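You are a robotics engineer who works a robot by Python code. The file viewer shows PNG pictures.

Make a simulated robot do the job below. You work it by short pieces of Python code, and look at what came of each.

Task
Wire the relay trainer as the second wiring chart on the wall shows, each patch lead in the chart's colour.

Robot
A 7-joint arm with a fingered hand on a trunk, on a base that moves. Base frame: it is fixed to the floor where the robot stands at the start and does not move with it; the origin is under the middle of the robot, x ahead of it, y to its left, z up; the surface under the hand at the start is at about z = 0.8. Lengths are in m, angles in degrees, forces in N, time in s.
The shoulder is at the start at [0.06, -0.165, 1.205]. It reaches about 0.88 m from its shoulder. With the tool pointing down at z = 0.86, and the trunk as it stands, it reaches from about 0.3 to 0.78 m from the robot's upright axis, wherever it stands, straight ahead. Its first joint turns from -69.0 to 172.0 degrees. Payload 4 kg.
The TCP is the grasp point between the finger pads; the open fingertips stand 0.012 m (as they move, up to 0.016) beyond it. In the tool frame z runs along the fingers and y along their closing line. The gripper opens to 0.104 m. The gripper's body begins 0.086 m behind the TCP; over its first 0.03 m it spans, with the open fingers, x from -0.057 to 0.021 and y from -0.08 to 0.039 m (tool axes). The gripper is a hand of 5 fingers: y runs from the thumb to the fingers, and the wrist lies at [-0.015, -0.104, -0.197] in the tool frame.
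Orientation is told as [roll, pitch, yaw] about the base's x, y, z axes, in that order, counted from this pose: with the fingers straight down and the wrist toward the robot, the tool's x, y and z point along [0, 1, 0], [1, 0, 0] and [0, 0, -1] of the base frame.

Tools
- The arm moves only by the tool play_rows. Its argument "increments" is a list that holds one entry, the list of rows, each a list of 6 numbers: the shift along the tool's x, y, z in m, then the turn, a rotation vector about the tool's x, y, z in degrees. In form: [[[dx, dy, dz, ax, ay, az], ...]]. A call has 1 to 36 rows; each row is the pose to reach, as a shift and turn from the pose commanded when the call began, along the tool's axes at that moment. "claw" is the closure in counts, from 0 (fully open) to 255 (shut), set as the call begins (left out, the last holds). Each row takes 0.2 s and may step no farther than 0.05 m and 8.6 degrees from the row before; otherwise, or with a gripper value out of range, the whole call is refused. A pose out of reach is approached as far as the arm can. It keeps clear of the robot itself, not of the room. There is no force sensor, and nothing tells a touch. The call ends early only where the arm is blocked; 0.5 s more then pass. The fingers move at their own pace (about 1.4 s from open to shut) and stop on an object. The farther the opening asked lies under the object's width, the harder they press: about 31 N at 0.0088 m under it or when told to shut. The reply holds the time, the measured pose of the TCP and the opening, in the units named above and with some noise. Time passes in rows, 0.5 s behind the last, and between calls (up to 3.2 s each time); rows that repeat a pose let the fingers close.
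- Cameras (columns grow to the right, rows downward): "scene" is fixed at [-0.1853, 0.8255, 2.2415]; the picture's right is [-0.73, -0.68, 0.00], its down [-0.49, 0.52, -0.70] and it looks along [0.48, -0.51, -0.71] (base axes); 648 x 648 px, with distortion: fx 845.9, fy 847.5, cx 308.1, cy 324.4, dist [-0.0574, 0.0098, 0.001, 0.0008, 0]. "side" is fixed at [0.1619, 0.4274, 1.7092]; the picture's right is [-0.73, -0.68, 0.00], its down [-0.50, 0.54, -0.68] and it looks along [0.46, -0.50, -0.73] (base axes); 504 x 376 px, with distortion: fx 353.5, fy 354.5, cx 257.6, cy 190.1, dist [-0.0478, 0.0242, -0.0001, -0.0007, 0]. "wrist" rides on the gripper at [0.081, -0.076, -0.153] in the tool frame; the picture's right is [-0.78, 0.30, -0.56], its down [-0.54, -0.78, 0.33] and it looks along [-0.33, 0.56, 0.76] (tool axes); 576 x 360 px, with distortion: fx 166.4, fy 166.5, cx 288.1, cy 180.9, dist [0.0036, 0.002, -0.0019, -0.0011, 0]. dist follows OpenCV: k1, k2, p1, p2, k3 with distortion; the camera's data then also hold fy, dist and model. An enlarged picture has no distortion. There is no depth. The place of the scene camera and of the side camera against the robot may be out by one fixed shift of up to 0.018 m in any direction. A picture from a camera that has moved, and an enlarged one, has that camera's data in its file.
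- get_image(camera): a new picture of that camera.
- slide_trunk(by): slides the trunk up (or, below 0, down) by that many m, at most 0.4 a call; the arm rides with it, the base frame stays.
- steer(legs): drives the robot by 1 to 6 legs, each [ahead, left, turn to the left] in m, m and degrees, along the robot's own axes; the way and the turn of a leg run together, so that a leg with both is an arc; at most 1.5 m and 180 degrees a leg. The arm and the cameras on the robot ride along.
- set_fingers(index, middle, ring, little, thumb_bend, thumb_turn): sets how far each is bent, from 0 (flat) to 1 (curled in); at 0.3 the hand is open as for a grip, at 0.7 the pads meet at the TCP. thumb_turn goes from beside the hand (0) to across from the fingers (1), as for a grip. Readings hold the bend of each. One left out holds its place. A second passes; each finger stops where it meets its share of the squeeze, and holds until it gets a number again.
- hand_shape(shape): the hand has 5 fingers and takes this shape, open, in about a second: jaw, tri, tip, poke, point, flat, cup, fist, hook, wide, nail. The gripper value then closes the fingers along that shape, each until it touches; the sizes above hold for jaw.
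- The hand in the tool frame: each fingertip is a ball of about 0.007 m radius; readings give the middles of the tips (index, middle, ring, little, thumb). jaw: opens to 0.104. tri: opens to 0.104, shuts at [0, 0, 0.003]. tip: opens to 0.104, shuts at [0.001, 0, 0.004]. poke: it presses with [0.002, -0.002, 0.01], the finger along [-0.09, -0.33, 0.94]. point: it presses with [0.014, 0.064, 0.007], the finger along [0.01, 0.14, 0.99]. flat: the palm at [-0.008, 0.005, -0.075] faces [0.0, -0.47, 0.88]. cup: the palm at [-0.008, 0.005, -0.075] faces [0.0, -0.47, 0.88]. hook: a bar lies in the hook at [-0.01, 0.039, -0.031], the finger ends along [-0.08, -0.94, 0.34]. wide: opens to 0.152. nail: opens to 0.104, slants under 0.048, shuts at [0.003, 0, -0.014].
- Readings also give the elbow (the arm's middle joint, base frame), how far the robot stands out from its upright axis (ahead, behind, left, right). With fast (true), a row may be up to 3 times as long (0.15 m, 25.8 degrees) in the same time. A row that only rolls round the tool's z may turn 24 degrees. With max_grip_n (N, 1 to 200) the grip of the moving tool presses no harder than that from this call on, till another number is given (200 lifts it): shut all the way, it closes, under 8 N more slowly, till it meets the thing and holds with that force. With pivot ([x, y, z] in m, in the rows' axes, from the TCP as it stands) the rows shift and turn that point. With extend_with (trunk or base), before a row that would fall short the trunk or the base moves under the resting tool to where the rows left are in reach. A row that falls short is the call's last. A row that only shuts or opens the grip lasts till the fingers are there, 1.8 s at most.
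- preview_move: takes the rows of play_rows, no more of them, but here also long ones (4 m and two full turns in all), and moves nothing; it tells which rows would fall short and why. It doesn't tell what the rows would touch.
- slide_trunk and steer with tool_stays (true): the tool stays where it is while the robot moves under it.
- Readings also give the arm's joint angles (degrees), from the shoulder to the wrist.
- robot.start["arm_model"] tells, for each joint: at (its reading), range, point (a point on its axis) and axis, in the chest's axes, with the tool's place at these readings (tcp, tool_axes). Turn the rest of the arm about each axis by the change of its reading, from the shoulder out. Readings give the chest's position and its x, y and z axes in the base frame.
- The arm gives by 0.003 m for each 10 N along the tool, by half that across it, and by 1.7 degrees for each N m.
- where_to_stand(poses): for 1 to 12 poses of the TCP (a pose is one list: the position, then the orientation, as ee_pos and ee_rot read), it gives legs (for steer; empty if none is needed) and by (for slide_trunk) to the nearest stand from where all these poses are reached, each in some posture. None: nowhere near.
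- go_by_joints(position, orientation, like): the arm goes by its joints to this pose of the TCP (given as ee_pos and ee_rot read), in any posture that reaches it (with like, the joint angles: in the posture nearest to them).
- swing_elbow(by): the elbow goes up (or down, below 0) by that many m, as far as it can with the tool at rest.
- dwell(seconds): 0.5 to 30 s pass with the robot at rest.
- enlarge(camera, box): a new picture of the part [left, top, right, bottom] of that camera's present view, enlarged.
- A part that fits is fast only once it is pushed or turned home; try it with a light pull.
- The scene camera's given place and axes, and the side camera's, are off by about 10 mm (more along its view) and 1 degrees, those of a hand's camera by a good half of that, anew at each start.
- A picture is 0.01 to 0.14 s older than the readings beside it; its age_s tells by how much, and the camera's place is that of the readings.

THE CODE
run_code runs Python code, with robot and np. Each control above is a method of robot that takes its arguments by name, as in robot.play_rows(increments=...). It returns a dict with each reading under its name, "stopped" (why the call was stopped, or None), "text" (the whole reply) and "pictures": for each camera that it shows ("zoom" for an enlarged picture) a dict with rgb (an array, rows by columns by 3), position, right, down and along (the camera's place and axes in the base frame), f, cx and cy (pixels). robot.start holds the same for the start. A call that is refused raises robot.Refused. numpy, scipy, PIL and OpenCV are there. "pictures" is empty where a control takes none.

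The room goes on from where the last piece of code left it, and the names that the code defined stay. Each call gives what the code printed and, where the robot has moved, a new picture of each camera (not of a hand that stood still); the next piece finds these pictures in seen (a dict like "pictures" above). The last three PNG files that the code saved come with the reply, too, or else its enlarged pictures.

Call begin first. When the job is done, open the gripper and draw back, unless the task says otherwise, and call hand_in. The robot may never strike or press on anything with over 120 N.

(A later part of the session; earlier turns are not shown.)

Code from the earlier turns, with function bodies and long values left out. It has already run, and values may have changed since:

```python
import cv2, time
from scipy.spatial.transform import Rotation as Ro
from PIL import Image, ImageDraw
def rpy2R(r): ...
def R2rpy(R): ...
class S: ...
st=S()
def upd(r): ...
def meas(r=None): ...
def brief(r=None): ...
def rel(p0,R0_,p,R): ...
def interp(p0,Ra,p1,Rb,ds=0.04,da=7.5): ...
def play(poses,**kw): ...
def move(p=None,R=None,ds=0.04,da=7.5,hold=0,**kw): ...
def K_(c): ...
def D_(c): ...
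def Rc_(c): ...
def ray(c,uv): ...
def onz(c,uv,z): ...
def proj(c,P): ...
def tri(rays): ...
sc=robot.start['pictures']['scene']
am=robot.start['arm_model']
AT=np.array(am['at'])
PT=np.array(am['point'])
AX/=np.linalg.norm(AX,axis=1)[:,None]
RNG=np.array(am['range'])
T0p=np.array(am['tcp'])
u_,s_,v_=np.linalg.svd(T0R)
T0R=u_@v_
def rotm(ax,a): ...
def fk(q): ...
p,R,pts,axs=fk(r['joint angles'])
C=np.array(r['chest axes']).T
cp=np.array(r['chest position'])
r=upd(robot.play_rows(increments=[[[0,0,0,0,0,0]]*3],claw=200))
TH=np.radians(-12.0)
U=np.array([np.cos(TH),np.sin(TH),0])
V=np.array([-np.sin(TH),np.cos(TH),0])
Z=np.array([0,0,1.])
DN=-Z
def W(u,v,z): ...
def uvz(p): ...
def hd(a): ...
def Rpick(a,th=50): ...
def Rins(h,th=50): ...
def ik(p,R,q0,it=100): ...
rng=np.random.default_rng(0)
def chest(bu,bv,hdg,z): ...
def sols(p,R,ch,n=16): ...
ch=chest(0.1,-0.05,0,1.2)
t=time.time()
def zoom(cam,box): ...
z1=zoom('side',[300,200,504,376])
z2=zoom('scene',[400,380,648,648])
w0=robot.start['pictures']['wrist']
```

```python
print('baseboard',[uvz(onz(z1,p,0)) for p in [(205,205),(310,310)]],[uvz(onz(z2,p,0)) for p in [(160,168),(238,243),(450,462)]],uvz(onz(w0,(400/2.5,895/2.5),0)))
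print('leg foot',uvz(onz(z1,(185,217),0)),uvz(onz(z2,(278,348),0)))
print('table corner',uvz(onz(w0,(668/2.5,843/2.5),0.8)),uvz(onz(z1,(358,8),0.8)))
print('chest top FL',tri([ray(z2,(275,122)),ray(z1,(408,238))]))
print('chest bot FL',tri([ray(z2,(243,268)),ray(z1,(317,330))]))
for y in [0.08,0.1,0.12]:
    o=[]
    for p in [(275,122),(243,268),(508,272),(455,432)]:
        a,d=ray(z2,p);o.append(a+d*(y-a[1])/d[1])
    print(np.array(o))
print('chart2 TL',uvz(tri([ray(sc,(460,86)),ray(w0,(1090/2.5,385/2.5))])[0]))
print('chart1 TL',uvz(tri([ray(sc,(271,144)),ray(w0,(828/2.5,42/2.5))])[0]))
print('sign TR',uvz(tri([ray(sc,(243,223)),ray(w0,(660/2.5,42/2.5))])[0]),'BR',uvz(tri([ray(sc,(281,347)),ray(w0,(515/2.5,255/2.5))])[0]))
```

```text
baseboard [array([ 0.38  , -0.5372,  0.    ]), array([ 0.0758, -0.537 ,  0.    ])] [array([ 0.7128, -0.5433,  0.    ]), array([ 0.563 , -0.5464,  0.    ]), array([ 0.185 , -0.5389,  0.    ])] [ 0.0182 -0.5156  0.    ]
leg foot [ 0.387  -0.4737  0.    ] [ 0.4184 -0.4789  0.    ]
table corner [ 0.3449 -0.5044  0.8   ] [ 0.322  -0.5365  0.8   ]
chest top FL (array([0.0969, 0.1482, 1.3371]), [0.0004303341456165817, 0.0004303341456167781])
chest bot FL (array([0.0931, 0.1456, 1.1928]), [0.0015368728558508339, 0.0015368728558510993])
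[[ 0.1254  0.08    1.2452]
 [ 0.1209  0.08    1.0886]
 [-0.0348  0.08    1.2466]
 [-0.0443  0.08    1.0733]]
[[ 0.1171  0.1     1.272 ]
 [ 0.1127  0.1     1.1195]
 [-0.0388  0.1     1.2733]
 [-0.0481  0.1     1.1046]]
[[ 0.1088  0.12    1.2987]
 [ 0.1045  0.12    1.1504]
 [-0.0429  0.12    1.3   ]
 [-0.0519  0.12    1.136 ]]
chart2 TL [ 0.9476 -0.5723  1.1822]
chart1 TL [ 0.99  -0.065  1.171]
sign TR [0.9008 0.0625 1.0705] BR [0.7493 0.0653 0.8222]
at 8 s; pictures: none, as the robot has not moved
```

```python
def show(o,k=2): return [(round(a),np.round(b).astype(int).tolist(),c.round(2).tolist()) for a,b,c in o[:k]]
for base in [(0.25,0.03,0,1.25),(0.25,0.03,-25,1.25)]:
    ch=chest(*base);print(base)
    for h in [-90,-60,-30,0]:
        for u,v in [(0.80,-0.05),(0.87,-0.41)]:
            o=sols(W(u,v,0.86),Rins(h),ch,12)
            print(' ins',h,v,len(o),show(o))
    for a in range(-180,180,30):
        o=sols(W(0.65,-0.2,0.84),Rpick(a),ch,12)
        print(' pick',a,len(o),show(o))
```

```text
(0.25, 0.03, 0, 1.25)
 ins -90 -0.05 10 [(15, [18, -8, -31, 85, -54, -87, 8], [0.43, -0.08, 0.94]), (14, [76, 11, -117, 85, 32, -101, 72], [0.63, -0.18, 1.16])]
 ins -90 -0.41 11 [(52, [25, 34, -22, 78, -14, -63, 6], [0.45, -0.32, 1.0]), (50, [55, 52, -81, 78, 7, -65, 39], [0.5, -0.39, 1.13])]
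 ins -60 -0.05 8 [(38, [19, 17, -48, 103, -27, -77, 3], [0.43, -0.22, 0.95]), (35, [25, 22, -56, 103, -23, -80, 10], [0.46, -0.24, 0.97])]
 ins -60 -0.41 7 [(60, [48, 64, -76, 84, 1, -33, 27], [0.44, -0.43, 1.14]), (60, [13, 37, -6, 84, 14, -39, -36], [0.39, -0.33, 0.99])]
 ins -30 -0.05 7 [(33, [25, 38, -56, 111, -6, -51, -5], [0.44, -0.33, 1.0]), (33, [20, 35, -50, 111, -5, -51, -11], [0.42, -0.32, 0.99])]
 ins -30 -0.41 9 [(69, [44, 68, -72, 75, -31, 8, 44], [0.41, -0.44, 1.15]), (69, [42, 68, -69, 75, -36, 8, 49], [0.41, -0.44, 1.15])]
 ins 0 -0.05 11 [(38, [37, 52, -68, 106, 37, -20, -43], [0.45, -0.39, 1.08]), (38, [33, 50, -62, 106, 42, -22, -51], [0.44, -0.38, 1.06])]
 ins 0 -0.41 10 [(45, [53, 60, -79, 47, -17, 52, 15], [0.46, -0.42, 1.14]), (45, [35, 54, -34, 47, -53, 60, 27], [0.44, -0.4, 1.09])]
 pick -180 9 [(23, [54, 49, -78, 66, -58, 92, 112], [0.51, -0.37, 1.12]), (15, [82, 43, -132, 66, -24, 78, 96], [0.56, -0.35, 1.2])]
 pick -150 5 [(6, [56, 38, -77, 62, -74, 109, 98], [0.54, -0.33, 1.1]), (1, [66, -21, 97, 62, -98, -114, -152], [0.6, -0.03, 1.11])]
 pick -120 6 [(18, [80, 28, -125, 69, 120, -97, -103], [0.61, -0.28, 1.19]), (16, [83, 26, -131, 69, 125, -94, -105], [0.62, -0.27, 1.2])]
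 pick -90 2 [(0, [66, 31, -101, 82, -94, 115, 71], [0.58, -0.29, 1.12]), (0, [66, 31, -101, 82, -94, 115, 71], [0.58, -0.29, 1.12])]
 pick -60 11 [(4, [73, 31, -116, 98, -107, 111, 61], [0.59, -0.29, 1.15]), (3, [72, 31, -115, 98, 73, -112, -119], [0.59, -0.29, 1.15])]
 pick -30 8 [(12, [-8, -1, -16, 114, 123, 103, -46], [0.28, -0.12, 0.91]), (5, [74, 34, -125, 114, -129, 110, 49], [0.59, -0.31, 1.16])]
 pick 0 7 [(19, [-14, 27, -26, 125, 145, 92, -45], [0.25, -0.28, 0.95]), (19, [-20, 12, -15, 125, -42, -82, 121], [0.21, -0.2, 0.93])]
 pick 30 10 [(15, [-7, 63, -45, 129, -21, -70, 149], [0.3, -0.43, 1.08]), (5, [-10, 61, -41, 129, 159, 69, -33], [0.29, -0.42, 1.08])]
 pick 60 12 [(21, [-24, 71, -23, 123, -15, -30, 132], [0.28, -0.45, 1.14]), (21, [-31, 62, -11, 123, -2, -29, 112], [0.24, -0.43, 1.1])]
 pick 90 8 [(35, [17, 82, -63, 109, -12, 4, 125], [0.34, -0.46, 1.19]), (35, [-21, 32, 15, 109, 75, -57, 1], [0.23, -0.32, 0.98])]
 pick 120 7 [(51, [-2, 58, -16, 93, 110, -57, -27], [0.32, -0.42, 1.07]), (50, [-4, 51, -7, 93, 102, -65, -25], [0.31, -0.39, 1.03])]
 pick 150 9 [(42, [38, 60, -61, 78, -55, 73, 129], [0.43, -0.42, 1.11]), (41, [36, 59, -58, 77, -56, 74, 129], [0.43, -0.42, 1.11])]
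(0.25, 0.03, -25, 1.25)
 ins -90 -0.05 6 [(8, [38, -15, -71, 67, 152, 93, -155], [0.47, -0.13, 1.0]), (0, [23, -23, -50, 67, -53, -81, 12], [0.42, -0.06, 0.97])]
 ins -90 -0.41 7 [(37, [51, 14, -61, 56, -8, -57, 14], [0.45, -0.31, 1.05]), (30, [44, 7, -39, 56, -21, -55, 2], [0.45, -0.27, 1.02])]
 ins -60 -0.05 9 [(26, [44, 3, -83, 88, -14, -75, 17], [0.45, -0.24, 1.01]), (26, [58, 3, -99, 88, -3, -78, 31], [0.5, -0.26, 1.07])]
 ins -60 -0.41 11 [(53, [64, 30, -91, 67, 10, -29, 15], [0.42, -0.4, 1.12]), (53, [62, 30, -87, 67, 11, -29, 11], [0.41, -0.4, 1.11])]
 ins -30 -0.05 4 [(40, [46, 17, -83, 97, 1, -46, -4], [0.42, -0.31, 1.02]), (38, [66, 15, -107, 97, -2, -46, 24], [0.48, -0.33, 1.11])]
 ins -30 -0.41 12 [(44, [40, 21, -27, 57, 72, -42, -112], [0.39, -0.34, 1.02]), (40, [39, 17, -19, 57, -113, 45, 66], [0.39, -0.32, 1.01])]
 ins 0 -0.05 10 [(47, [60, 24, -93, 91, 55, -16, -56], [0.43, -0.37, 1.09]), (47, [59, 24, -93, 91, 56, -16, -57], [0.43, -0.37, 1.09])]
 ins 0 -0.41 0 []
 pick -180 9 [(22, [74, 8, -121, 39, -33, 93, 97], [0.52, -0.31, 1.15]), (5, [56, 9, -61, 39, 93, -110, -73], [0.48, -0.29, 1.07])]
 pick -150 7 [(9, [74, -6, -133, 28, 141, -106, -104], [0.55, -0.23, 1.15]), (3, [68, -2, -103, 28, -67, 112, 81], [0.53, -0.24, 1.12])]
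 pick -120 5 [(8, [78, -11, -139, 40, 130, -104, -118], [0.56, -0.21, 1.17]), (7, [75, -8, -128, 40, -61, 108, 65], [0.55, -0.22, 1.15])]
 pick -90 1 [(0, [70, -3, -112, 61, 85, -115, -122], [0.54, -0.24, 1.13])]
 pick -60 8 [(1, [9, -22, -25, 82, 111, 113, -30], [0.35, -0.04, 0.95]), (0, [9, -23, -25, 82, 111, 113, -30], [0.35, -0.04, 0.95])]
 pick -30 8 [(8, [-5, -15, -30, 101, 113, 91, -52], [0.27, -0.05, 0.92]), (8, [6, -1, -44, 101, 129, 107, -43], [0.29, -0.15, 0.91])]
 pick 0 6 [(13, [-16, -10, -22, 115, -50, -64, 99], [0.2, -0.05, 0.92]), (6, [21, 28, -68, 115, 158, 98, -37], [0.28, -0.32, 0.97])]
 pick 30 8 [(24, [11, 39, -54, 120, -14, -64, 118], [0.21, -0.35, 0.98]), (2, [-18, -21, 0, 120, -3, -51, 34], [0.22, 0.0, 0.94])]
 pick 60 8 [(30, [13, 47, -47, 114, 22, -36, 78], [0.19, -0.39, 1.02]), (30, [11, 46, -45, 114, 23, -37, 75], [0.19, -0.38, 1.01])]
 pick 90 8 [(44, [46, 54, -80, 100, 95, -22, 11], [0.27, -0.45, 1.1]), (44, [53, 54, -90, 100, 100, -18, 10], [0.28, -0.45, 1.12])]
 pick 120 7 [(26, [22, 19, -17, 81, 75, -89, -25], [0.32, -0.3, 0.96]), (24, [53, 43, -80, 81, -57, 52, 148], [0.33, -0.43, 1.1])]
 pick 150 9 [(25, [49, 24, -59, 59, 105, -90, -48], [0.4, -0.36, 1.05]), (23, [47, 23, -54, 59, 101, -92, -48], [0.4, -0.35, 1.04])]
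at 8 s; pictures: none, as the robot has not moved
```

```python
ref={}
ref['scene']=zoom('scene',[265,195,445,375]); ref['side']=zoom('side',[222,112,345,204])
ref['scene_l']=zoom('scene',[265,235,373,343]); ref['scene_r']=zoom('scene',[340,205,448,313])
tgt=W(0.22,0.05,0)
r=upd(robot.steer(legs=[[float(tgt[0]-0.002),float(tgt[1]),0.0],[0,0,-12.0]]))
print(r['text'])
st.p,st.R=meas(r)
```

```text
t: 10.5
ee_pos: [0.636, -0.2364, 0.999]
ee_rot: [0.1, 0.0, -12.3]
grip_width: 0.0228
shape: tip
bend: [0.61, 0.93, 0.95, 0.96, 0.62, 1.0]
fingertips: [[0.0017, 0.0184, 0.0037], [-0.0089, -0.0034, -0.0466], [-0.0255, -0.0078, -0.0551], [-0.036, -0.0082, -0.0612], [-0.0006, -0.0186, 0.0032]]
joint angles: [-46.8, 128.7, 38.8, 136.3, 55.5, -56.8, 93.7]
elbow: [0.369, -0.4577, 1.3479]
trunk travel left (down, up): [-0.7, 0.21]
robot x, y, heading: [0.2275, 0.004, -12.4]
stands out: [0.495, 0.24, 0.24, 0.502]
chest position: [0.2293, -0.001, 1.204]
chest axes: [[0.9775, -0.211, -0.0024], [0.211, 0.9775, 0.0025], [0.0018, -0.003, 1.0]]
at 11 s; pictures: scene, wrist, side, 024_zoom.png, 025_zoom.png, 026_zoom.png
```

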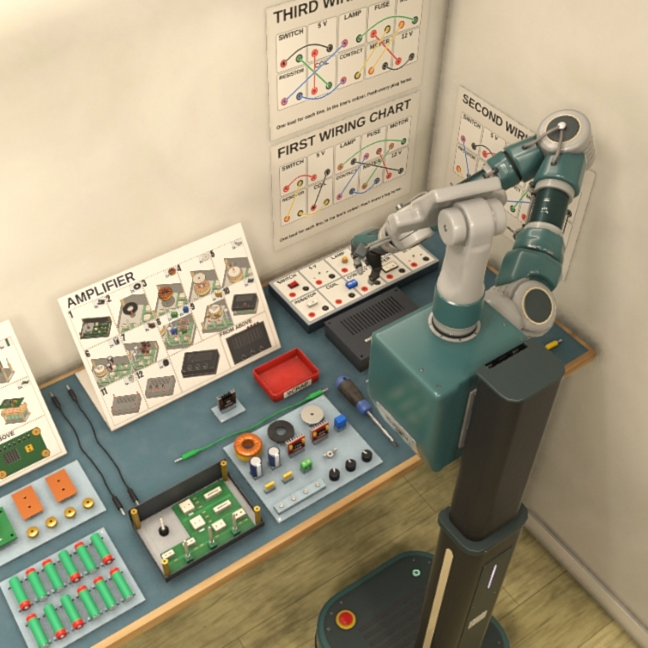

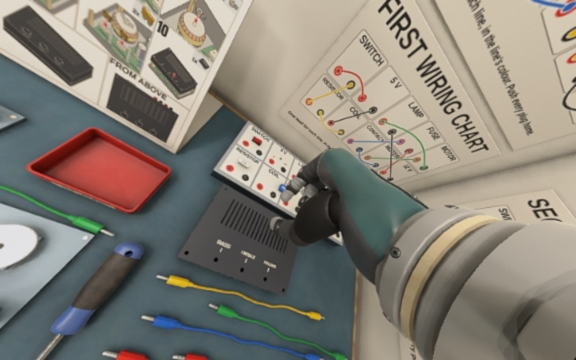

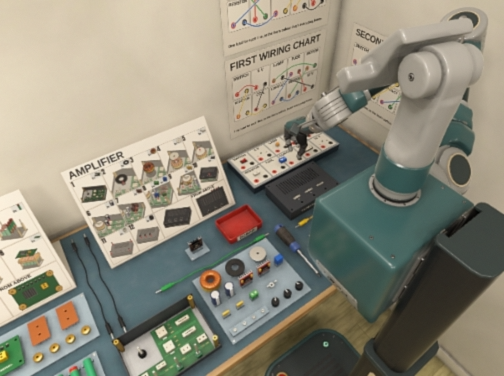

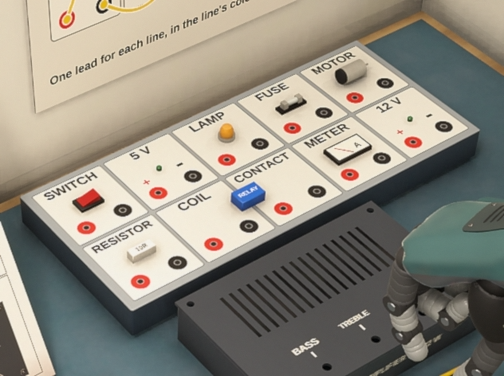

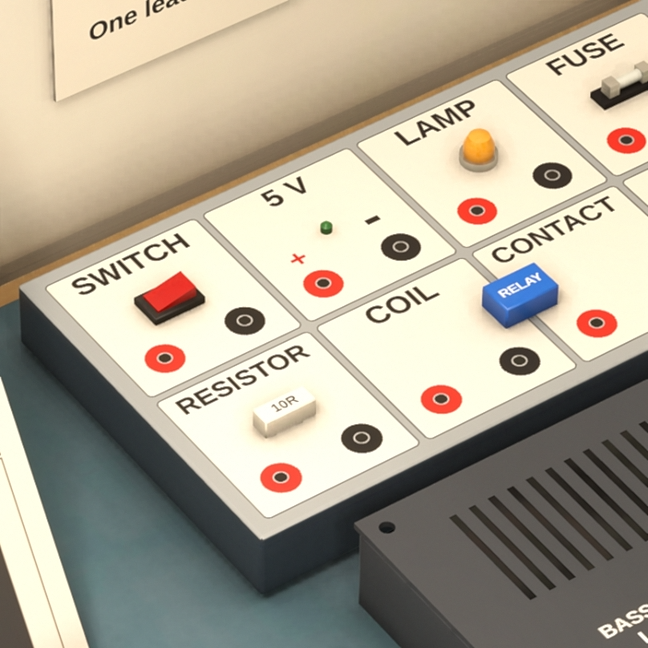

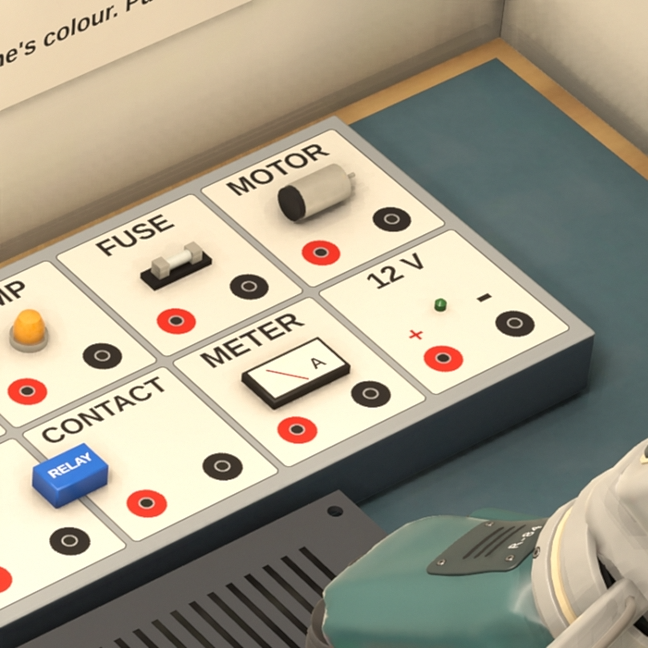

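```python
print({k:v for k,v in ref['scene_l'].items() if k!='rgb'})
ZB=0.83
def sock_init():
    a=onz(ref['scene_l'],(165,358),ZB);b=onz(ref['scene_r'],(392,219),ZB);c=onz(ref['scene_l'],(281,477),ZB);d=onz(ref['scene_r'],(515,323),ZB)
    print(uvz(np.array([a,b,c,d])),uvz(onz(ref['scene_l'],(245,320),ZB)),uvz(onz(ref['scene_l'],(323,283),ZB)))
    S_={}
    for i in range(10):
        S_['B%d'%i]=a+(b-a)*i/9;S_['F%d'%i]=c+(d-c)*i/9
    return S_
SK=sock_init()
def rect(c,P,half,res,ex=None,ey=None):
    ex=-V if ex is None else ex; ey=-U if ey is None else ey
    hx,hy=(half,half) if np.isscalar(half) else half
    nx,ny=int(round(2*hx/res)),int(round(2*hy/res))
    gx=(np.arange(nx)-(nx-1)/2)*res;gy=(np.arange(ny)-(ny-1)/2)*res
    G=P+gx[None,:,None]*ex+gy[:,None,None]*ey
    Q=(G.reshape(-1,3)-np.array(c['position']))@Rc_(c)
    x=Q[:,0]/Q[:,2];y=Q[:,1]/Q[:,2];k=D_(c);r2=x*x+y*y;f=1+k[0]*r2+k[1]*r2*r2
    xd=x*f+2*k[2]*x*y+k[3]*(r2+2*x*x);yd=y*f+k[2]*(r2+2*y*y)+2*k[3]*x*y
    Kk=K_(c);mx=(Kk[0,0]*xd+Kk[0,2]);my=(Kk[1,1]*yd+Kk[1,2]);mx[Q[:,2]<=0.01]=-99
    im=cv2.remap(c['rgb'],mx.reshape(ny,nx).astype(np.float32),my.reshape(ny,nx).astype(np.float32),cv2.INTER_CUBIC,borderValue=(0,0,0))
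    return im,G
def det_sock(c,P,red,half=0.024,tol=0.014):
    res=0.0002;im,G=rect(c,P,half,res)
    g=im[...,1].astype(float);wh=np.percentile(g,85)
    m=(g<0.62*wh).astype(np.uint8)
    cs,_=cv2.findContours(m,cv2.RETR_EXTERNAL,cv2.CHAIN_APPROX_NONE);best=None
    for k in cs:
        A=cv2.contourArea(k)*res*res;rr=np.sqrt(A/np.pi)
        if not 0.0062<rr<0.0095: continue
        M=cv2.moments(k);cx,cy=M['m10']/M['m00'],M['m01']/M['m00']
        el=cv2.fitEllipse(k)
        if abs(np.pi*el[1][0]*el[1][1]/4*res*res/A-1)>0.015 or min(el[1])/max(el[1])<0.85: continue
        pp=k[:,0].astype(float);dd=np.linalg.norm(pp-[cx,cy],axis=1)*res
        if dd.std()>0.0004: continue
        col=im[int(cy),min(int(cx+0.0055/res),im.shape[1]-1)].astype(float)
        if (col[0]>col[1]*1.6+20)!=red: continue
        Q=G[0,0]+cx*(G[0,1]-G[0,0])+cy*(G[1,0]-G[0,0])
        if np.linalg.norm(Q-P)<tol and (best is None or np.linalg.norm(Q-P)<np.linalg.norm(best[0]-P)): best=(Q,rr)
    return best
OBS=[]
def lite(c): return {k:v for k,v in c.items() if k!='rgb'}
for nm in ['scene_l','scene_r','side']:
    for k,P in SK.items():
        b=det_sock(ref[nm],P,int(k[1])%2==0)
        if b is not None:
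            OBS.append((nm[:5].strip('_'),nm,lite(ref[nm]),k,proj(ref[nm],b[0])[0]))
            if nm!='side': print(nm,k,uvz(b[0]),round(b[1],4))
print(len(OBS))
```

```text
{'position': array([-0.1853,  0.8255,  2.2415]), 'right': array([-0.7319, -0.6814,  0.    ]), 'down': array([-0.4865,  0.5225, -0.7002]), 'along': array([ 0.4771, -0.5125, -0.7139]), 'f': 5071.9, 'cx': 258.6, 'cy': 535.9, 'age_s': 0.075}
[[ 0.8845 -0.0529  0.83  ]
 [ 0.8819 -0.4051  0.83  ]
 [ 0.802  -0.052   0.83  ]
 [ 0.7993 -0.404   0.83  ]] [ 0.8844 -0.0922  0.83  ] [ 0.8842 -0.131   0.83  ]
scene_l B0 [ 0.8846 -0.0527  0.83  ] 0.0081
scene_l F0 [ 0.802  -0.0518  0.83  ] 0.0081
scene_l B1 [ 0.8843 -0.0918  0.83  ] 0.0082
scene_l F1 [ 0.8017 -0.0908  0.83  ] 0.0082
scene_l B2 [ 0.8841 -0.1309  0.83  ] 0.0081
scene_l F2 [ 0.8014 -0.1299  0.83  ] 0.0081
scene_l B3 [ 0.8838 -0.1701  0.83  ] 0.0082
scene_l F3 [ 0.8011 -0.169   0.83  ] 0.0082
scene_l B4 [ 0.8835 -0.2092  0.83  ] 0.0081
scene_l F4 [ 0.8009 -0.2081  0.83  ] 0.0082
scene_l B5 [ 0.8833 -0.2483  0.83  ] 0.0082
scene_l B6 [ 0.883  -0.2874  0.83  ] 0.0082
scene_r F3 [ 0.801 -0.169  0.83 ] 0.0082
scene_r B4 [ 0.8834 -0.2091  0.83  ] 0.0082
scene_r F4 [ 0.8007 -0.2081  0.83  ] 0.0082
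scene_r B5 [ 0.8831 -0.2483  0.83  ] 0.0082
scene_r F5 [ 0.8004 -0.2472  0.83  ] 0.0082
scene_r B6 [ 0.8829 -0.2874  0.83  ] 0.0082
scene_r F6 [ 0.8001 -0.2863  0.83  ] 0.0082
scene_r B7 [ 0.8826 -0.3265  0.83  ] 0.0082
scene_r F7 [ 0.7998 -0.3255  0.83  ] 0.0082
scene_r B8 [ 0.8823 -0.3657  0.83  ] 0.0082
scene_r F8 [ 0.7996 -0.3646  0.83  ] 0.0081
scene_r B9 [ 0.882  -0.4049  0.83  ] 0.0082
scene_r F9 [ 0.7993 -0.4038  0.83  ] 0.0082
25
at 11 s; pictures: none, as the robot has not moved
```

```python
def inimg(c,uv,m=0): h,w=c['rgb'].shape[:2];return (uv[:,0]>m)&(uv[:,0]<w-m)&(uv[:,1]>m)&(uv[:,1]<h-m)
def wbox(uv,w=96):
    h=w*360/576;x=np.clip(uv[0]-w/2,0,576-w);y=np.clip(uv[1]-h/2,0,360-h);return [x,y,x+w,y+h]
CAL=[]
def calshot(tag,tol=0.014):
    c=robot.get_image(camera='wrist')['pictures']['wrist']
    ks=list(SK);uv=proj(c,np.array([SK[k] for k in ks]));ok=inimg(c,uv,5)
    x0,y0=uv[ok].min(0)-15;x1,y1=uv[ok].max(0)+15
    w=min(576,max(x1-x0,(y1-y0)*1.6,96));z=zoom('wrist',wbox(((x0+x1)/2,(y0+y1)/2),w))
    CAL.append((tag,z,st.last));return z
move(W(0.70,-0.25,1.0));z=calshot('a');brief()
move(W(0.72,-0.36,1.02));z2=calshot('b');brief()
print(st.last['elbow'],uvz(st.last['elbow']))
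```

```text
t 11.9 pos [0.636, -0.3875, 1.0019] rot [0.1, 0.0, -12.2] w 0.0228 stop None q [-31.4, 104.6, 23.8, 123.7, 65.8, -50.3, 53.9]
t 13.1 pos [0.6317, -0.505, 1.0194] rot [0.1, 0.0, -12.2] w 0.0228 stop None q [-21.3, 93.7, 21.1, 107.1, 79.6, -53.9, 22.9]
[0.2056, -0.5089, 1.2262] [ 0.3069 -0.455   1.2262]
at 13 s; pictures: scene, wrist, side, 031_zoom.png, 034_zoom.png
```

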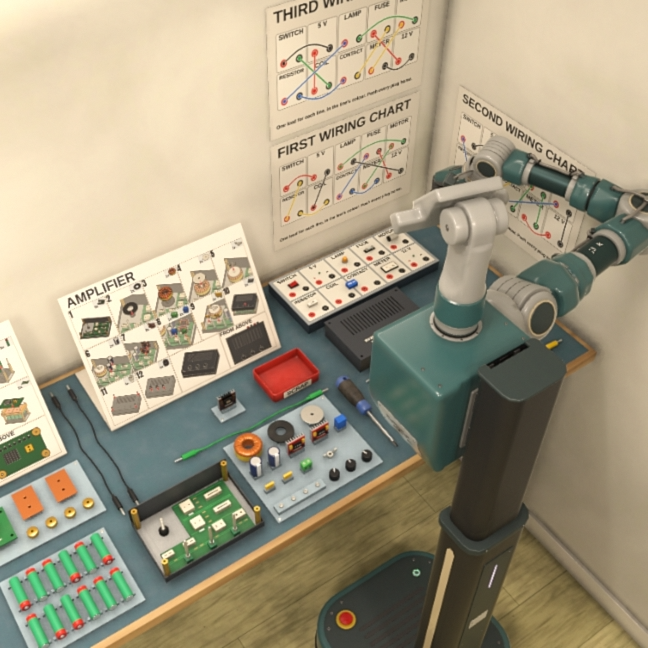

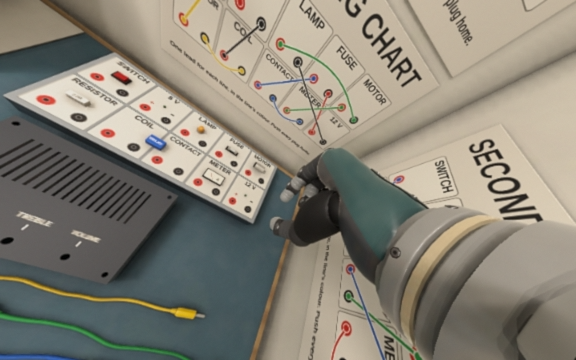

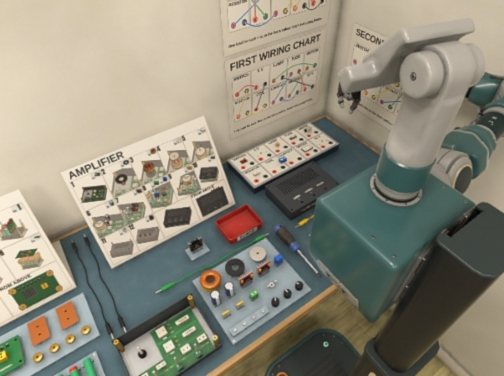

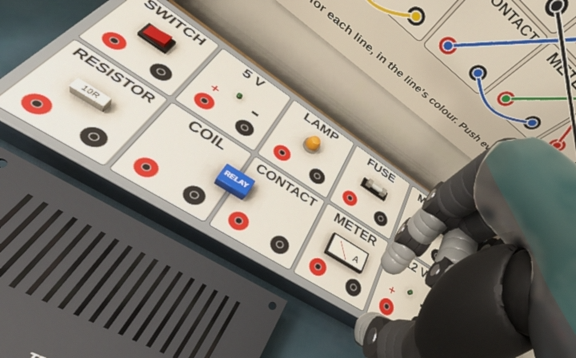

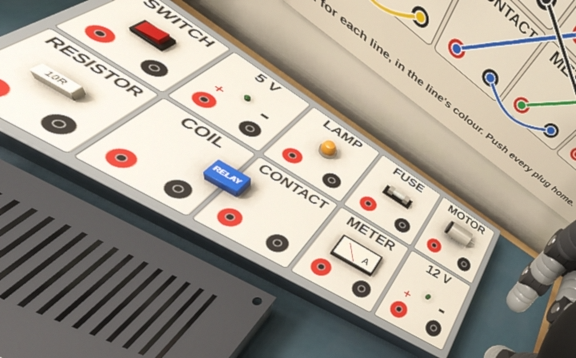

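```python
print(st.last['stands out'])
za,zb=CAL[0][1],CAL[1][1]
for pa,pb in [((113,41),(100,33)),((146,166),(121,157)),((317,266),(321,266)),((349,199),(368,203))]:
    P,e=tri([ray(za,pa),ray(zb,pb)]);print(uvz(P),np.round(e,4))
move(W(0.70,-0.25,1.02))
r=upd(robot.steer(legs=[[0,0.04,0]]));st.p,st.R=meas(r);print(r['text'])
```

```text
[0.549, 0.24, 0.24, 0.572]
[ 0.8553 -0.0246  0.8222] [0.0006 0.0006]
[ 0.7758 -0.1021  0.8244] [0.0001 0.0001]
[ 0.7787 -0.2543  0.8192] [0. 0.]
[ 0.8582 -0.2538  0.8191] [0.0009 0.0009]
t: 16.2
ee_pos: [0.6388, -0.3528, 1.0227]
ee_rot: [0.1, 0.0, -12.2]
grip_width: 0.0228
shape: tip
bend: [0.61, 0.93, 0.95, 0.96, 0.62, 1.0]
fingertips: [[0.0017, 0.0184, 0.0037], [-0.0095, -0.0039, -0.0471], [-0.0255, -0.0078, -0.0551], [-0.036, -0.0082, -0.0612], [-0.0006, -0.0186, 0.0032]]
joint angles: [-29.0, 101.9, 25.6, 124.1, 68.4, -54.1, 50.3]
elbow: [0.2448, -0.4684, 1.2694]
trunk travel left (down, up): [-0.705, 0.205]
robot x, y, heading: [0.2351, 0.0432, -12.2]
stands out: [0.523, 0.24, 0.24, 0.575]
chest position: [0.2362, 0.0374, 1.2098]
chest axes: [[0.9778, -0.2094, -0.0015], [0.2094, 0.9778, 0.0037], [0.0007, -0.0039, 1.0]]
at 16 s; pictures: scene, wrist, side
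```

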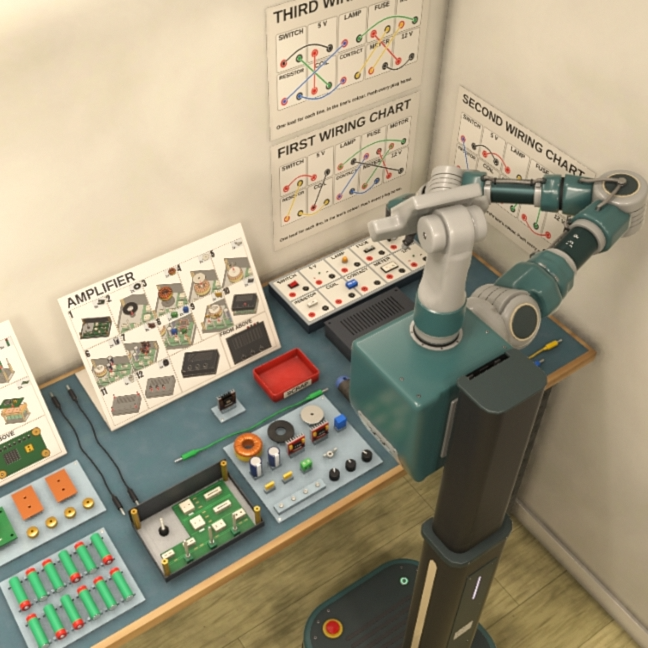

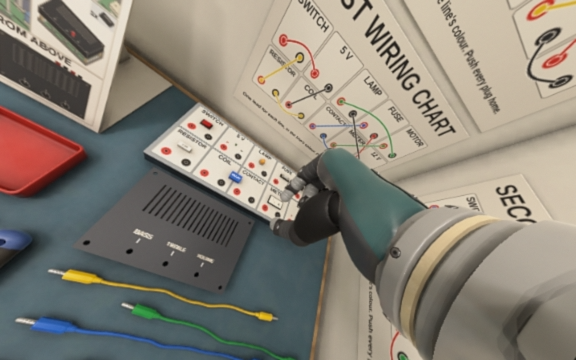

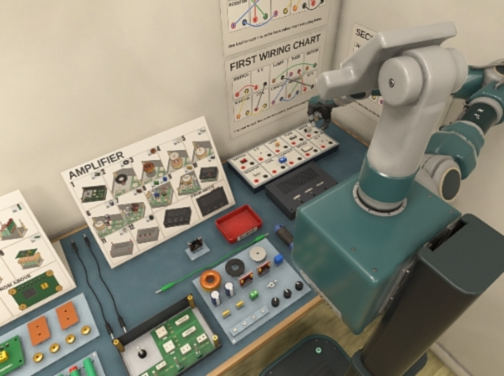

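```python
for k in SK:
    i=int(k[1]);SK[k]=W(0.857 if k[0]=='B' else 0.777,-0.025-0.0382*i,0.822)
HP=np.array([[0.081,-0.076,-0.153,0.03],[-0.015,-0.104,-0.197,0.06],[-0.015,-0.071,-0.153,0.048],[-0.017,-0.02,-0.1,0.042],[-0.045,0.02,-0.07,0.014],[0.01,0.025,-0.07,0.014],[0,-0.04,-0.07,0.02],[0,0,0,0.008]])
def report():
    p,R=meas();print('uvz',uvz(p),'cam',uvz(p+R@HP[0,:3]),'wrist',uvz(p+R@HP[1,:3]),'elbow',uvz(st.last['elbow']),'q',st.last['joint angles'],'w',st.last['grip_width'])
def pv(poses):
    rows=[rel(st.p,st.R,p,R) for p,R in poses]
    return robot.preview_move(increments=[rows])['text']
Ra=st.R.copy();Rb=Rins(-75)
Rm=Ra@Ro.from_rotvec(Ro.from_matrix(Ra.T@Rb).as_rotvec()/2).as_matrix()
print(pv(interp(st.p,st.R,W(0.76,-0.3,0.97),Rb)))
move(W(0.74,-0.3,0.98),Rm);calshot('c');report()
move(W(0.76,-0.3,0.97),Rb);calshot('d');report()
```

```text
every row is in reach
fingertips at the last pose, as now bent (base frame): [[0.699, -0.453, 0.966], [0.675, -0.421, 1.007], [0.673, -0.425, 1.024], [0.672, -0.428, 1.037], [0.662, -0.455, 0.968]]
uvz [ 0.7397 -0.302   0.9782] cam [ 0.6434 -0.1756  1.0807] wrist [ 0.6224 -0.2475  1.1602] elbow [ 0.3661 -0.3948  1.2932] q [-38.6, 108.8, 20.7, 116.6, 44.9, -49.8, 47.3] w 0.0228
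uvz [ 0.7611 -0.3012  0.9698] cam [ 0.6435 -0.1578  1.0064] wrist [ 0.6241 -0.1921  1.1083] elbow [ 0.4381 -0.3642  1.3073] q [-52.5, 121.7, 22.5, 118.7, 21.2, -63.3, 57.1] w 0.0228
at 19 s; pictures: scene, wrist, side, 042_zoom.png, 045_zoom.png
```

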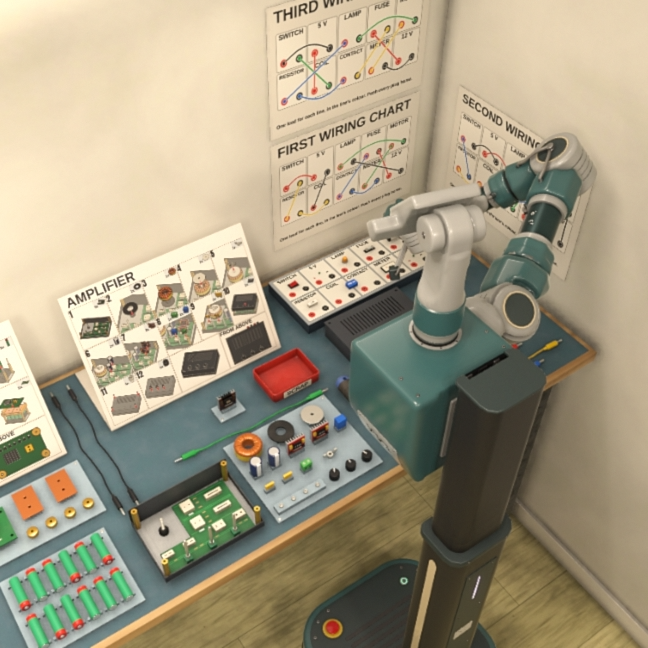

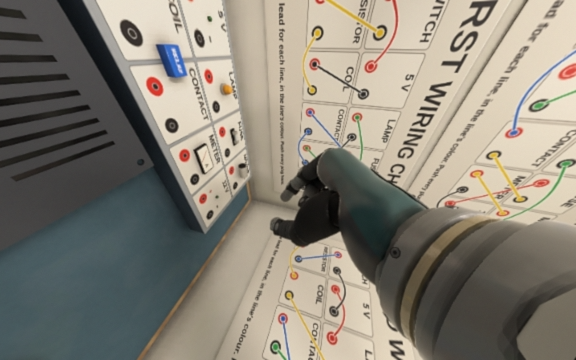

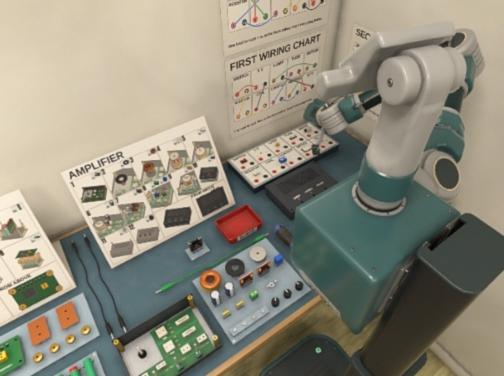

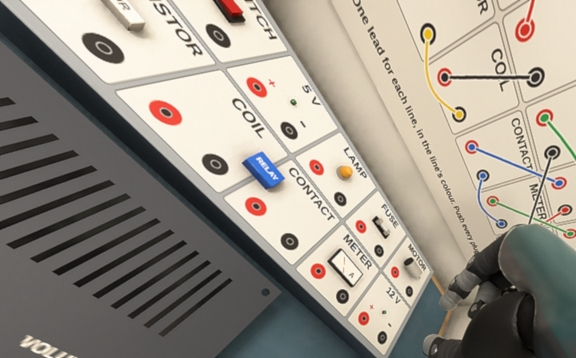

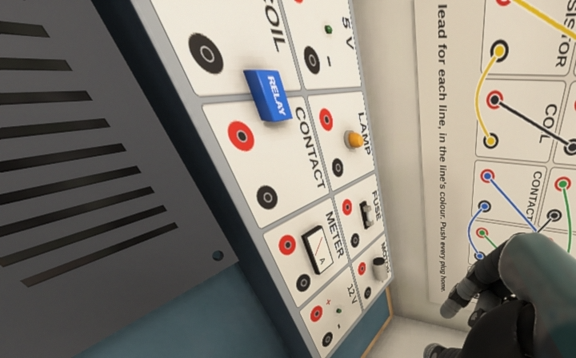

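```python
for tag,p,R in [('e',W(0.78,-0.15,0.93),Rins(-55)),('f',W(0.80,-0.2,0.96),Rins(-20)),('g',W(0.82,-0.25,0.94),Rins(-35,25)),('h',W(0.82,-0.3,0.93),Rins(-80,5)),('i',W(0.8,-0.25,0.94),Rpick(90,60)),('j',W(0.80,-0.12,0.94),Rpick(110,55))]:
    r=move(p,R,hold=1);calshot(tag);report()
    if r['stopped']:break
```

```text
uvz [ 0.7784 -0.1508  0.928 ] cam [ 0.6193 -0.0554  0.9649] wrist [ 0.6128 -0.0943  1.0667] elbow [ 0.5236 -0.2942  1.2992] q [-66.0, 138.2, 29.8, 121.3, 11.6, -63.9, 66.5] w 0.0228
uvz [ 0.8011 -0.1997  0.9584] cam [ 0.6163 -0.2145  0.9951] wrist [ 0.6335 -0.2501  1.0969] elbow [ 0.4095 -0.3821  1.2828] q [-52.5, 114.1, 22.1, 111.5, -20.2, -10.3, 55.6] w 0.0228
uvz [ 0.8205 -0.2517  0.9407] cam [ 0.6638 -0.2348  1.0451] wrist [ 0.7037 -0.297   1.1256] elbow [ 0.4632 -0.336   1.3388] q [-49.9, 129.6, 11.6, 94.0, 0.6, 8.8, 73.1] w 0.0228
uvz [ 0.8221 -0.3007  0.9303] cam [ 0.7302 -0.2215  1.0754] wrist [ 0.719  -0.3168  1.1277] elbow [ 0.4955 -0.2857  1.3665] q [-50.2, 141.9, -2.1, 88.5, 27.6, 5.1, 103.0] w 0.0228
uvz [ 0.8001 -0.2477  0.9395] cam [ 0.7238 -0.2537  1.1124] wrist [ 0.6958 -0.3589  1.1026] elbow [ 0.4657 -0.3371  1.3331] q [-51.4, 129.7, 3.4, 86.3, 34.2, 24.2, 114.8] w 0.0228
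uvz [ 0.7991 -0.1206  0.938 ] cam [ 0.7355 -0.167   1.1099] wrist [ 0.7449 -0.2741  1.0907] elbow [ 0.5162 -0.2953  1.3166] q [-60.6, 138.9, 13.6, 85.0, 33.1, 34.0, 112.2] w 0.0228
at 29 s; pictures: scene, wrist, side, 058_zoom.png, 061_zoom.png, 064_zoom.png
```

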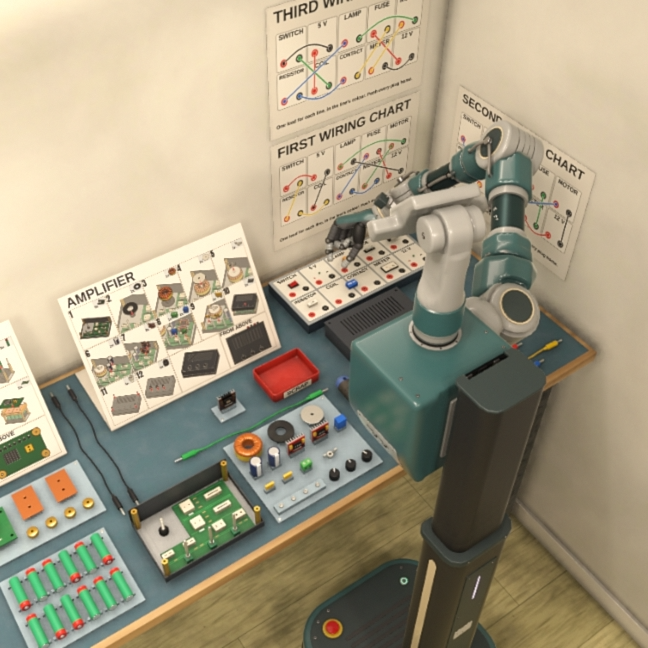

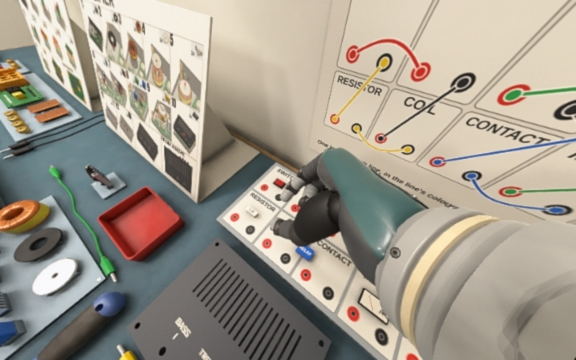

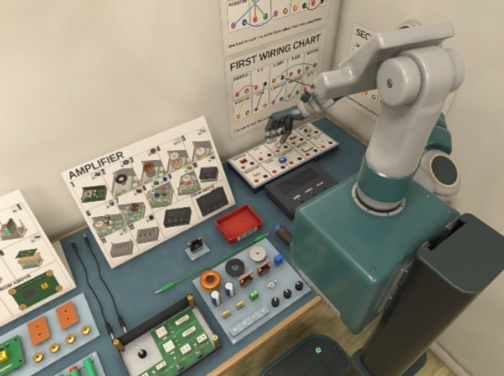

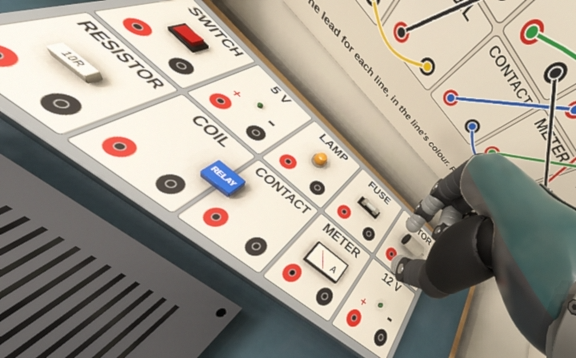

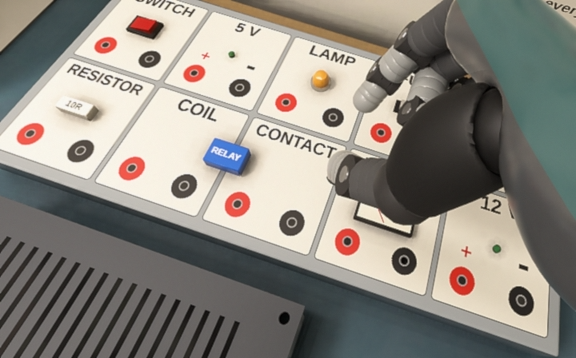

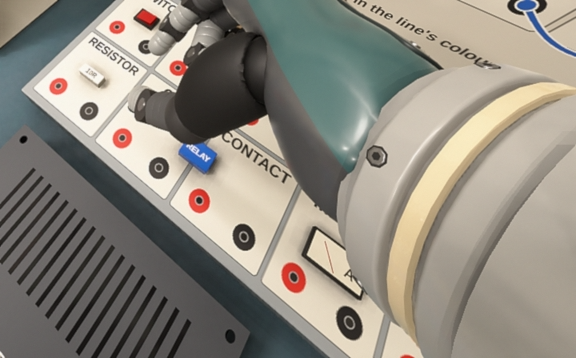

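```python
from scipy.optimize import least_squares
CW=np.zeros(6)   # wrist cam correction: dt (cam frame), rotvec
def corr(c,x):
    c=dict(c);Rg=Rc_(c);R=Rg@Ro.from_rotvec(x[3:6]).as_matrix()
    c['position']=np.array(c['position'])+Rg@x[:3];c['right'],c['down'],c['along']=R.T;return c
def grid(g,k):
    i=int(k[1]);a=g[3]
    ev=np.cos(a)*V-np.sin(a)*U;eu=np.cos(a)*U+np.sin(a)*V
    return W(g[0],g[1],g[2])-ev*g[4]*i+(eu*g[5] if k[0]=='B' else 0)
G=np.array([0.777,-0.025,0.822,0,0.0382,0.08])
for it in range(3):
    WO=[]
    for j,(tag,z,r) in enumerate(CAL):
        zc=corr(z,CW)
        for k in SK:
            b=det_sock(zc,grid(G,k),int(k[1])%2==0,tol=0.018)
            if b is not None: WO.append((j,k,proj(zc,b[0])[0],b[1]))
    def res(x):
        cs=[corr(z,x[:6]) for _,z,_ in CAL]
        return np.concatenate([(proj(cs[j],grid(x[6:],k))[0]-uv)/cs[j]['f']*1000 for j,k,uv,_ in WO])
    s=least_squares(res,np.r_[CW,G],loss='soft_l1',f_scale=2);CW=s.x[:6];G=s.x[6:]
    print(len(WO),CW[:3],np.degrees(CW[3:]),G,np.sqrt(np.mean(s.fun**2)))
e=s.fun.reshape(-1,2)
for j in range(len(CAL)):
    m=np.array([o[0]==j for o in WO])
    if m.any():print(CAL[j][0],m.sum(),e[m].mean(0),e[m].std(0))
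print(np.mean([o[3] for o in WO]))
```

```text
168 [ 0.0045  0.0008 -0.0121] [-0.1292  0.7716  0.2699] [ 0.7734 -0.0293  0.833  -0.0002  0.0383  0.0805] 2.169549786872908
168 [ 0.0045  0.0008 -0.0121] [-0.1285  0.7723  0.2695] [ 0.7734 -0.0293  0.833  -0.0002  0.0383  0.0805] 2.1736932681341528
168 [ 0.0045  0.0008 -0.0121] [-0.1287  0.7724  0.2693] [ 0.7734 -0.0293  0.833  -0.0002  0.0383  0.0805] 2.174410832587996
a 17 [0.2009 0.956 ] [0.5339 0.7152]
b 19 [-0.1287  2.5387] [0.6526 0.8036]
c 18 [ 0.1757 -3.0774] [0.5957 0.6147]
d 14 [ 1.3172 -0.1385] [1.1329 0.6832]
e 18 [-3.239   3.1394] [1.6701 0.6563]
f 19 [1.1217 2.2129] [0.5562 1.0749]
g 20 [-1.7725 -2.3421] [0.547  1.5366]
h 17 [ 1.378  -2.6185] [1.252  0.6569]
i 17 [0.7601 1.6962] [0.3078 1.1868]
j 9 [-0.8283 -2.8127] [2.1631 0.3551]
0.007797492698717565
at 29 s; pictures: none, as the robot has not moved
```

```python
for k in SK: SK[k]=grid(G,k)
CC={'wrist':CW}
for cam in ['scene','side']:
    ob=[o for o in OBS if o[0]==cam]
    def res(x):
        return np.r_[np.concatenate([(proj(corr(o[2],x),SK[o[3]])[0]-o[4])/o[2]['f']/0.0003 for o in ob]),x[:3]/0.015,x[3:]/0.017]
    if ob:
        s=least_squares(res,np.zeros(6));CC[cam]=s.x;print(cam,len(ob),s.x[:3],np.degrees(s.x[3:]),np.std(s.fun[:-6]))
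```

```text
scene 25 [0.004  0.0089 0.0112] [-0.4221 -0.1655 -0.4816] 0.07634559843657882
at 29 s; pictures: none, as the robot has not moved
```

```python
c=ref['side'];ob=[('B0',(86,227)),('F0',(140,281)),('B9',(385,84)),('F9',(440,127))]
x=np.zeros(6)
for it in range(2):
    def res(x): return np.r_[np.concatenate([(proj(corr(c,x),SK[k])[0]-uv)/c['f']/0.0003 for k,uv in ob]),x[:3]/0.015,x[3:]/0.017]
    s=least_squares(res,x);x=s.x;print(len(ob),x[:3],np.degrees(x[3:]),np.std(s.fun[:-6]))
    cc=corr(c,x);ob=[]
    for k in SK:
        b=det_sock(cc,SK[k],int(k[1])%2==0)
        if b is not None: ob.append((k,proj(cc,b[0])[0]))
CC['side']=x
BASECAM={k:lite(robot.start['pictures'][k]) for k in ['scene','side']}
SIZE={'scene':(648,648),'side':(504,376),'wrist':(576,360)}
WMOUNT=None
def curcam(cam):
    if cam!='wrist': return corr(BASECAM[cam],CC[cam])
    p,R=meas();c=dict(WM);c['position']=p+R@WM['position']
    for k in ['right','down','along']: c[k]=R@WM[k]
    return corr(c,CC['wrist'])
_w=robot.get_image(camera='wrist');w=_w['pictures']['wrist'];print([k for k in _w if k!='pictures'])
p,R=meas();WM=lite(w);WM['position']=R.T@(w['position']-p)
for k in ['right','down','along']: WM[k]=R.T@w[k]
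print(WM)
def look(cam,P,zf=6):
    uv=proj(curcam(cam),P)[0];w,h=SIZE[cam];bw,bh=w/zf,h/zf
    x=np.clip(uv[0]-bw/2,0,w-bw);y=np.clip(uv[1]-bh/2,0,h-bh)
    return corr(zoom(cam,[x,y,x+bw,y+bh]),CC[cam])
def tips(r=None):
    r=r or st.last;p,R=meas(r);return p+np.array(r['fingertips'])@R.T
def draw(c,pts=(),circ=(),lines=(),s=1):
    im=Image.fromarray(c['rgb'])
    if s!=1: im=im.resize((int(im.width*s),int(im.height*s)),Image.LANCZOS)
    d=ImageDraw.Draw(im);f=lambda P:(proj(c,P)[0]+0.5)*s-0.5
    for P in pts:
        x,y=f(P);d.line([x-5,y,x+5,y],fill=(255,0,255));d.line([x,y-5,x,y+5],fill=(255,0,255))
    for P,r in circ:
        x,y=f(P);rr=s*r*c['f']/((P-c['position'])@c['along']);d.ellipse([x-rr,y-rr,x+rr,y+rr],outline=(0,255,255))
    for A,B in lines: d.line([*f(A),*f(B)],fill=(0,255,0))
    return im
def save(ims,name='a.png',cols=None):
    ims=[Image.fromarray(i) if isinstance(i,np.ndarray) else i for i in ims];cols=cols or len(ims)
    rows=[ims[i:i+cols] for i in range(0,len(ims),cols)]
    Wd=max(sum(i.width for i in r) for r in rows);H=sum(max(i.height for i in r) for r in rows)
    o=Image.new('RGB',(Wd,H));y=0
    for r in rows:
        x=0
        for i in r:o.paste(i,(x,y));x+=i.width
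        y+=max(i.height for i in r)
    o.save(name)
p,R=meas();T=tips()
save([draw(look(cam,p+R@np.array([0,0,-0.02]),6),circ=[(t,0.007) for t in T]) for cam in ['wrist','scene','side']])
```

```text
4 [ 0.0018 -0.0023  0.0027] [-0.175  -0.5051  0.1477] 1.6206412891031434
20 [-0.0087  0.0083  0.0218] [ 0.3688 -0.0524  0.3951] 0.08799928198021352
['stopped', 'text', 'taken']
{'position': array([ 0.0808, -0.0768, -0.1529]), 'right': array([-0.7762,  0.298 , -0.5558]), 'down': array([-0.5353, -0.7771,  0.331 ]), 'along': array([-0.3332,  0.5544,  0.7626]), 'f': 166.4, 'cx': 288.1, 'cy': 180.9, 'fy': 166.5, 'dist': array([ 0.0036,  0.002 , -0.0019, -0.0011,  0.    ]), 'model': 'radial', 'age_s': 0.085}
at 29 s; pictures: a.png
```

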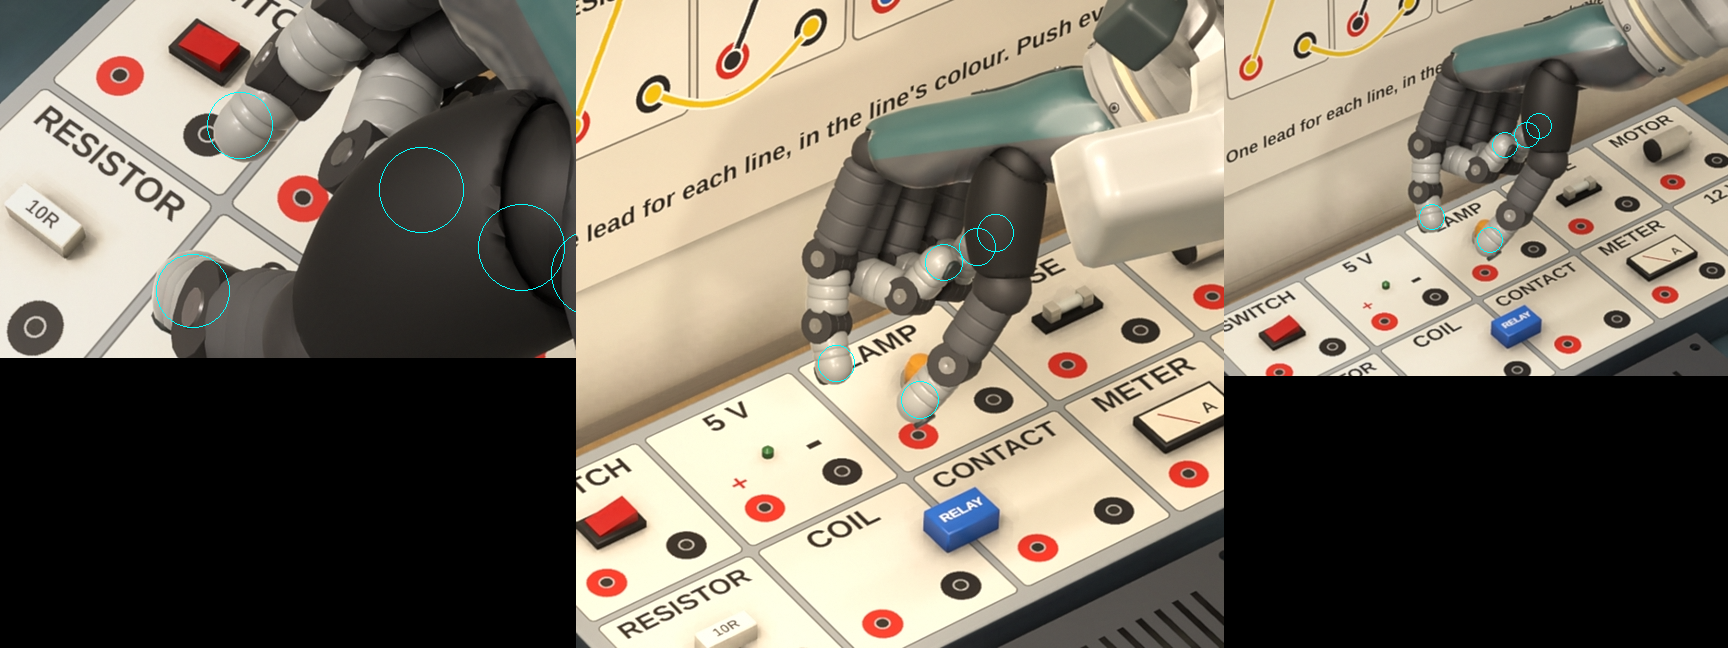

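```python
def wimg(): return corr(robot.get_image(camera='wrist')['pictures']['wrist'],CC['wrist'])
def wfit(Ps,m=10):
    uv=proj(curcam('wrist'),np.array(Ps));x0,y0=uv.min(0)-m;x1,y1=uv.max(0)+m
    w=min(576,max(x1-x0,(y1-y0)*1.6,96));return corr(zoom('wrist',wbox(((x0+x1)/2,(y0+y1)/2),w)),CC['wrist'])
move(W(0.66,-0.16,0.95),Rpick(90,60),hold=1);report()
A=wfit([W(0.5,0.0,0.81),W(0.62,0.0,0.81),W(0.62,-0.12,0.81),W(0.5,-0.12,0.81)])
move(W(0.58,-0.12,0.93),Rpick(90,60),hold=1);report()
B=wfit([W(0.5,0.0,0.81),W(0.62,0.0,0.81),W(0.62,-0.12,0.81),W(0.5,-0.12,0.81)])
save([draw(A,s=1.5),draw(B,s=1.5)])
```

```text
uvz [ 0.6633 -0.161   0.9482] cam [ 0.587  -0.1678  1.1211] wrist [ 0.5592 -0.273   1.1109] elbow [ 0.3515 -0.3822  1.3327] q [-22.6, 115.3, -12.9, 123.1, 32.4, -0.9, 103.8] w 0.0228
uvz [ 0.5831 -0.1236  0.9295] cam [ 0.5068 -0.1303  1.1024] wrist [ 0.479  -0.2355  1.0922] elbow [ 0.2901 -0.4064  1.2851] q [3.7, 105.1, -40.8, 138.0, 22.3, -13.6, 102.0] w 0.0228
at 31 s; pictures: scene, wrist, side, a.png
```

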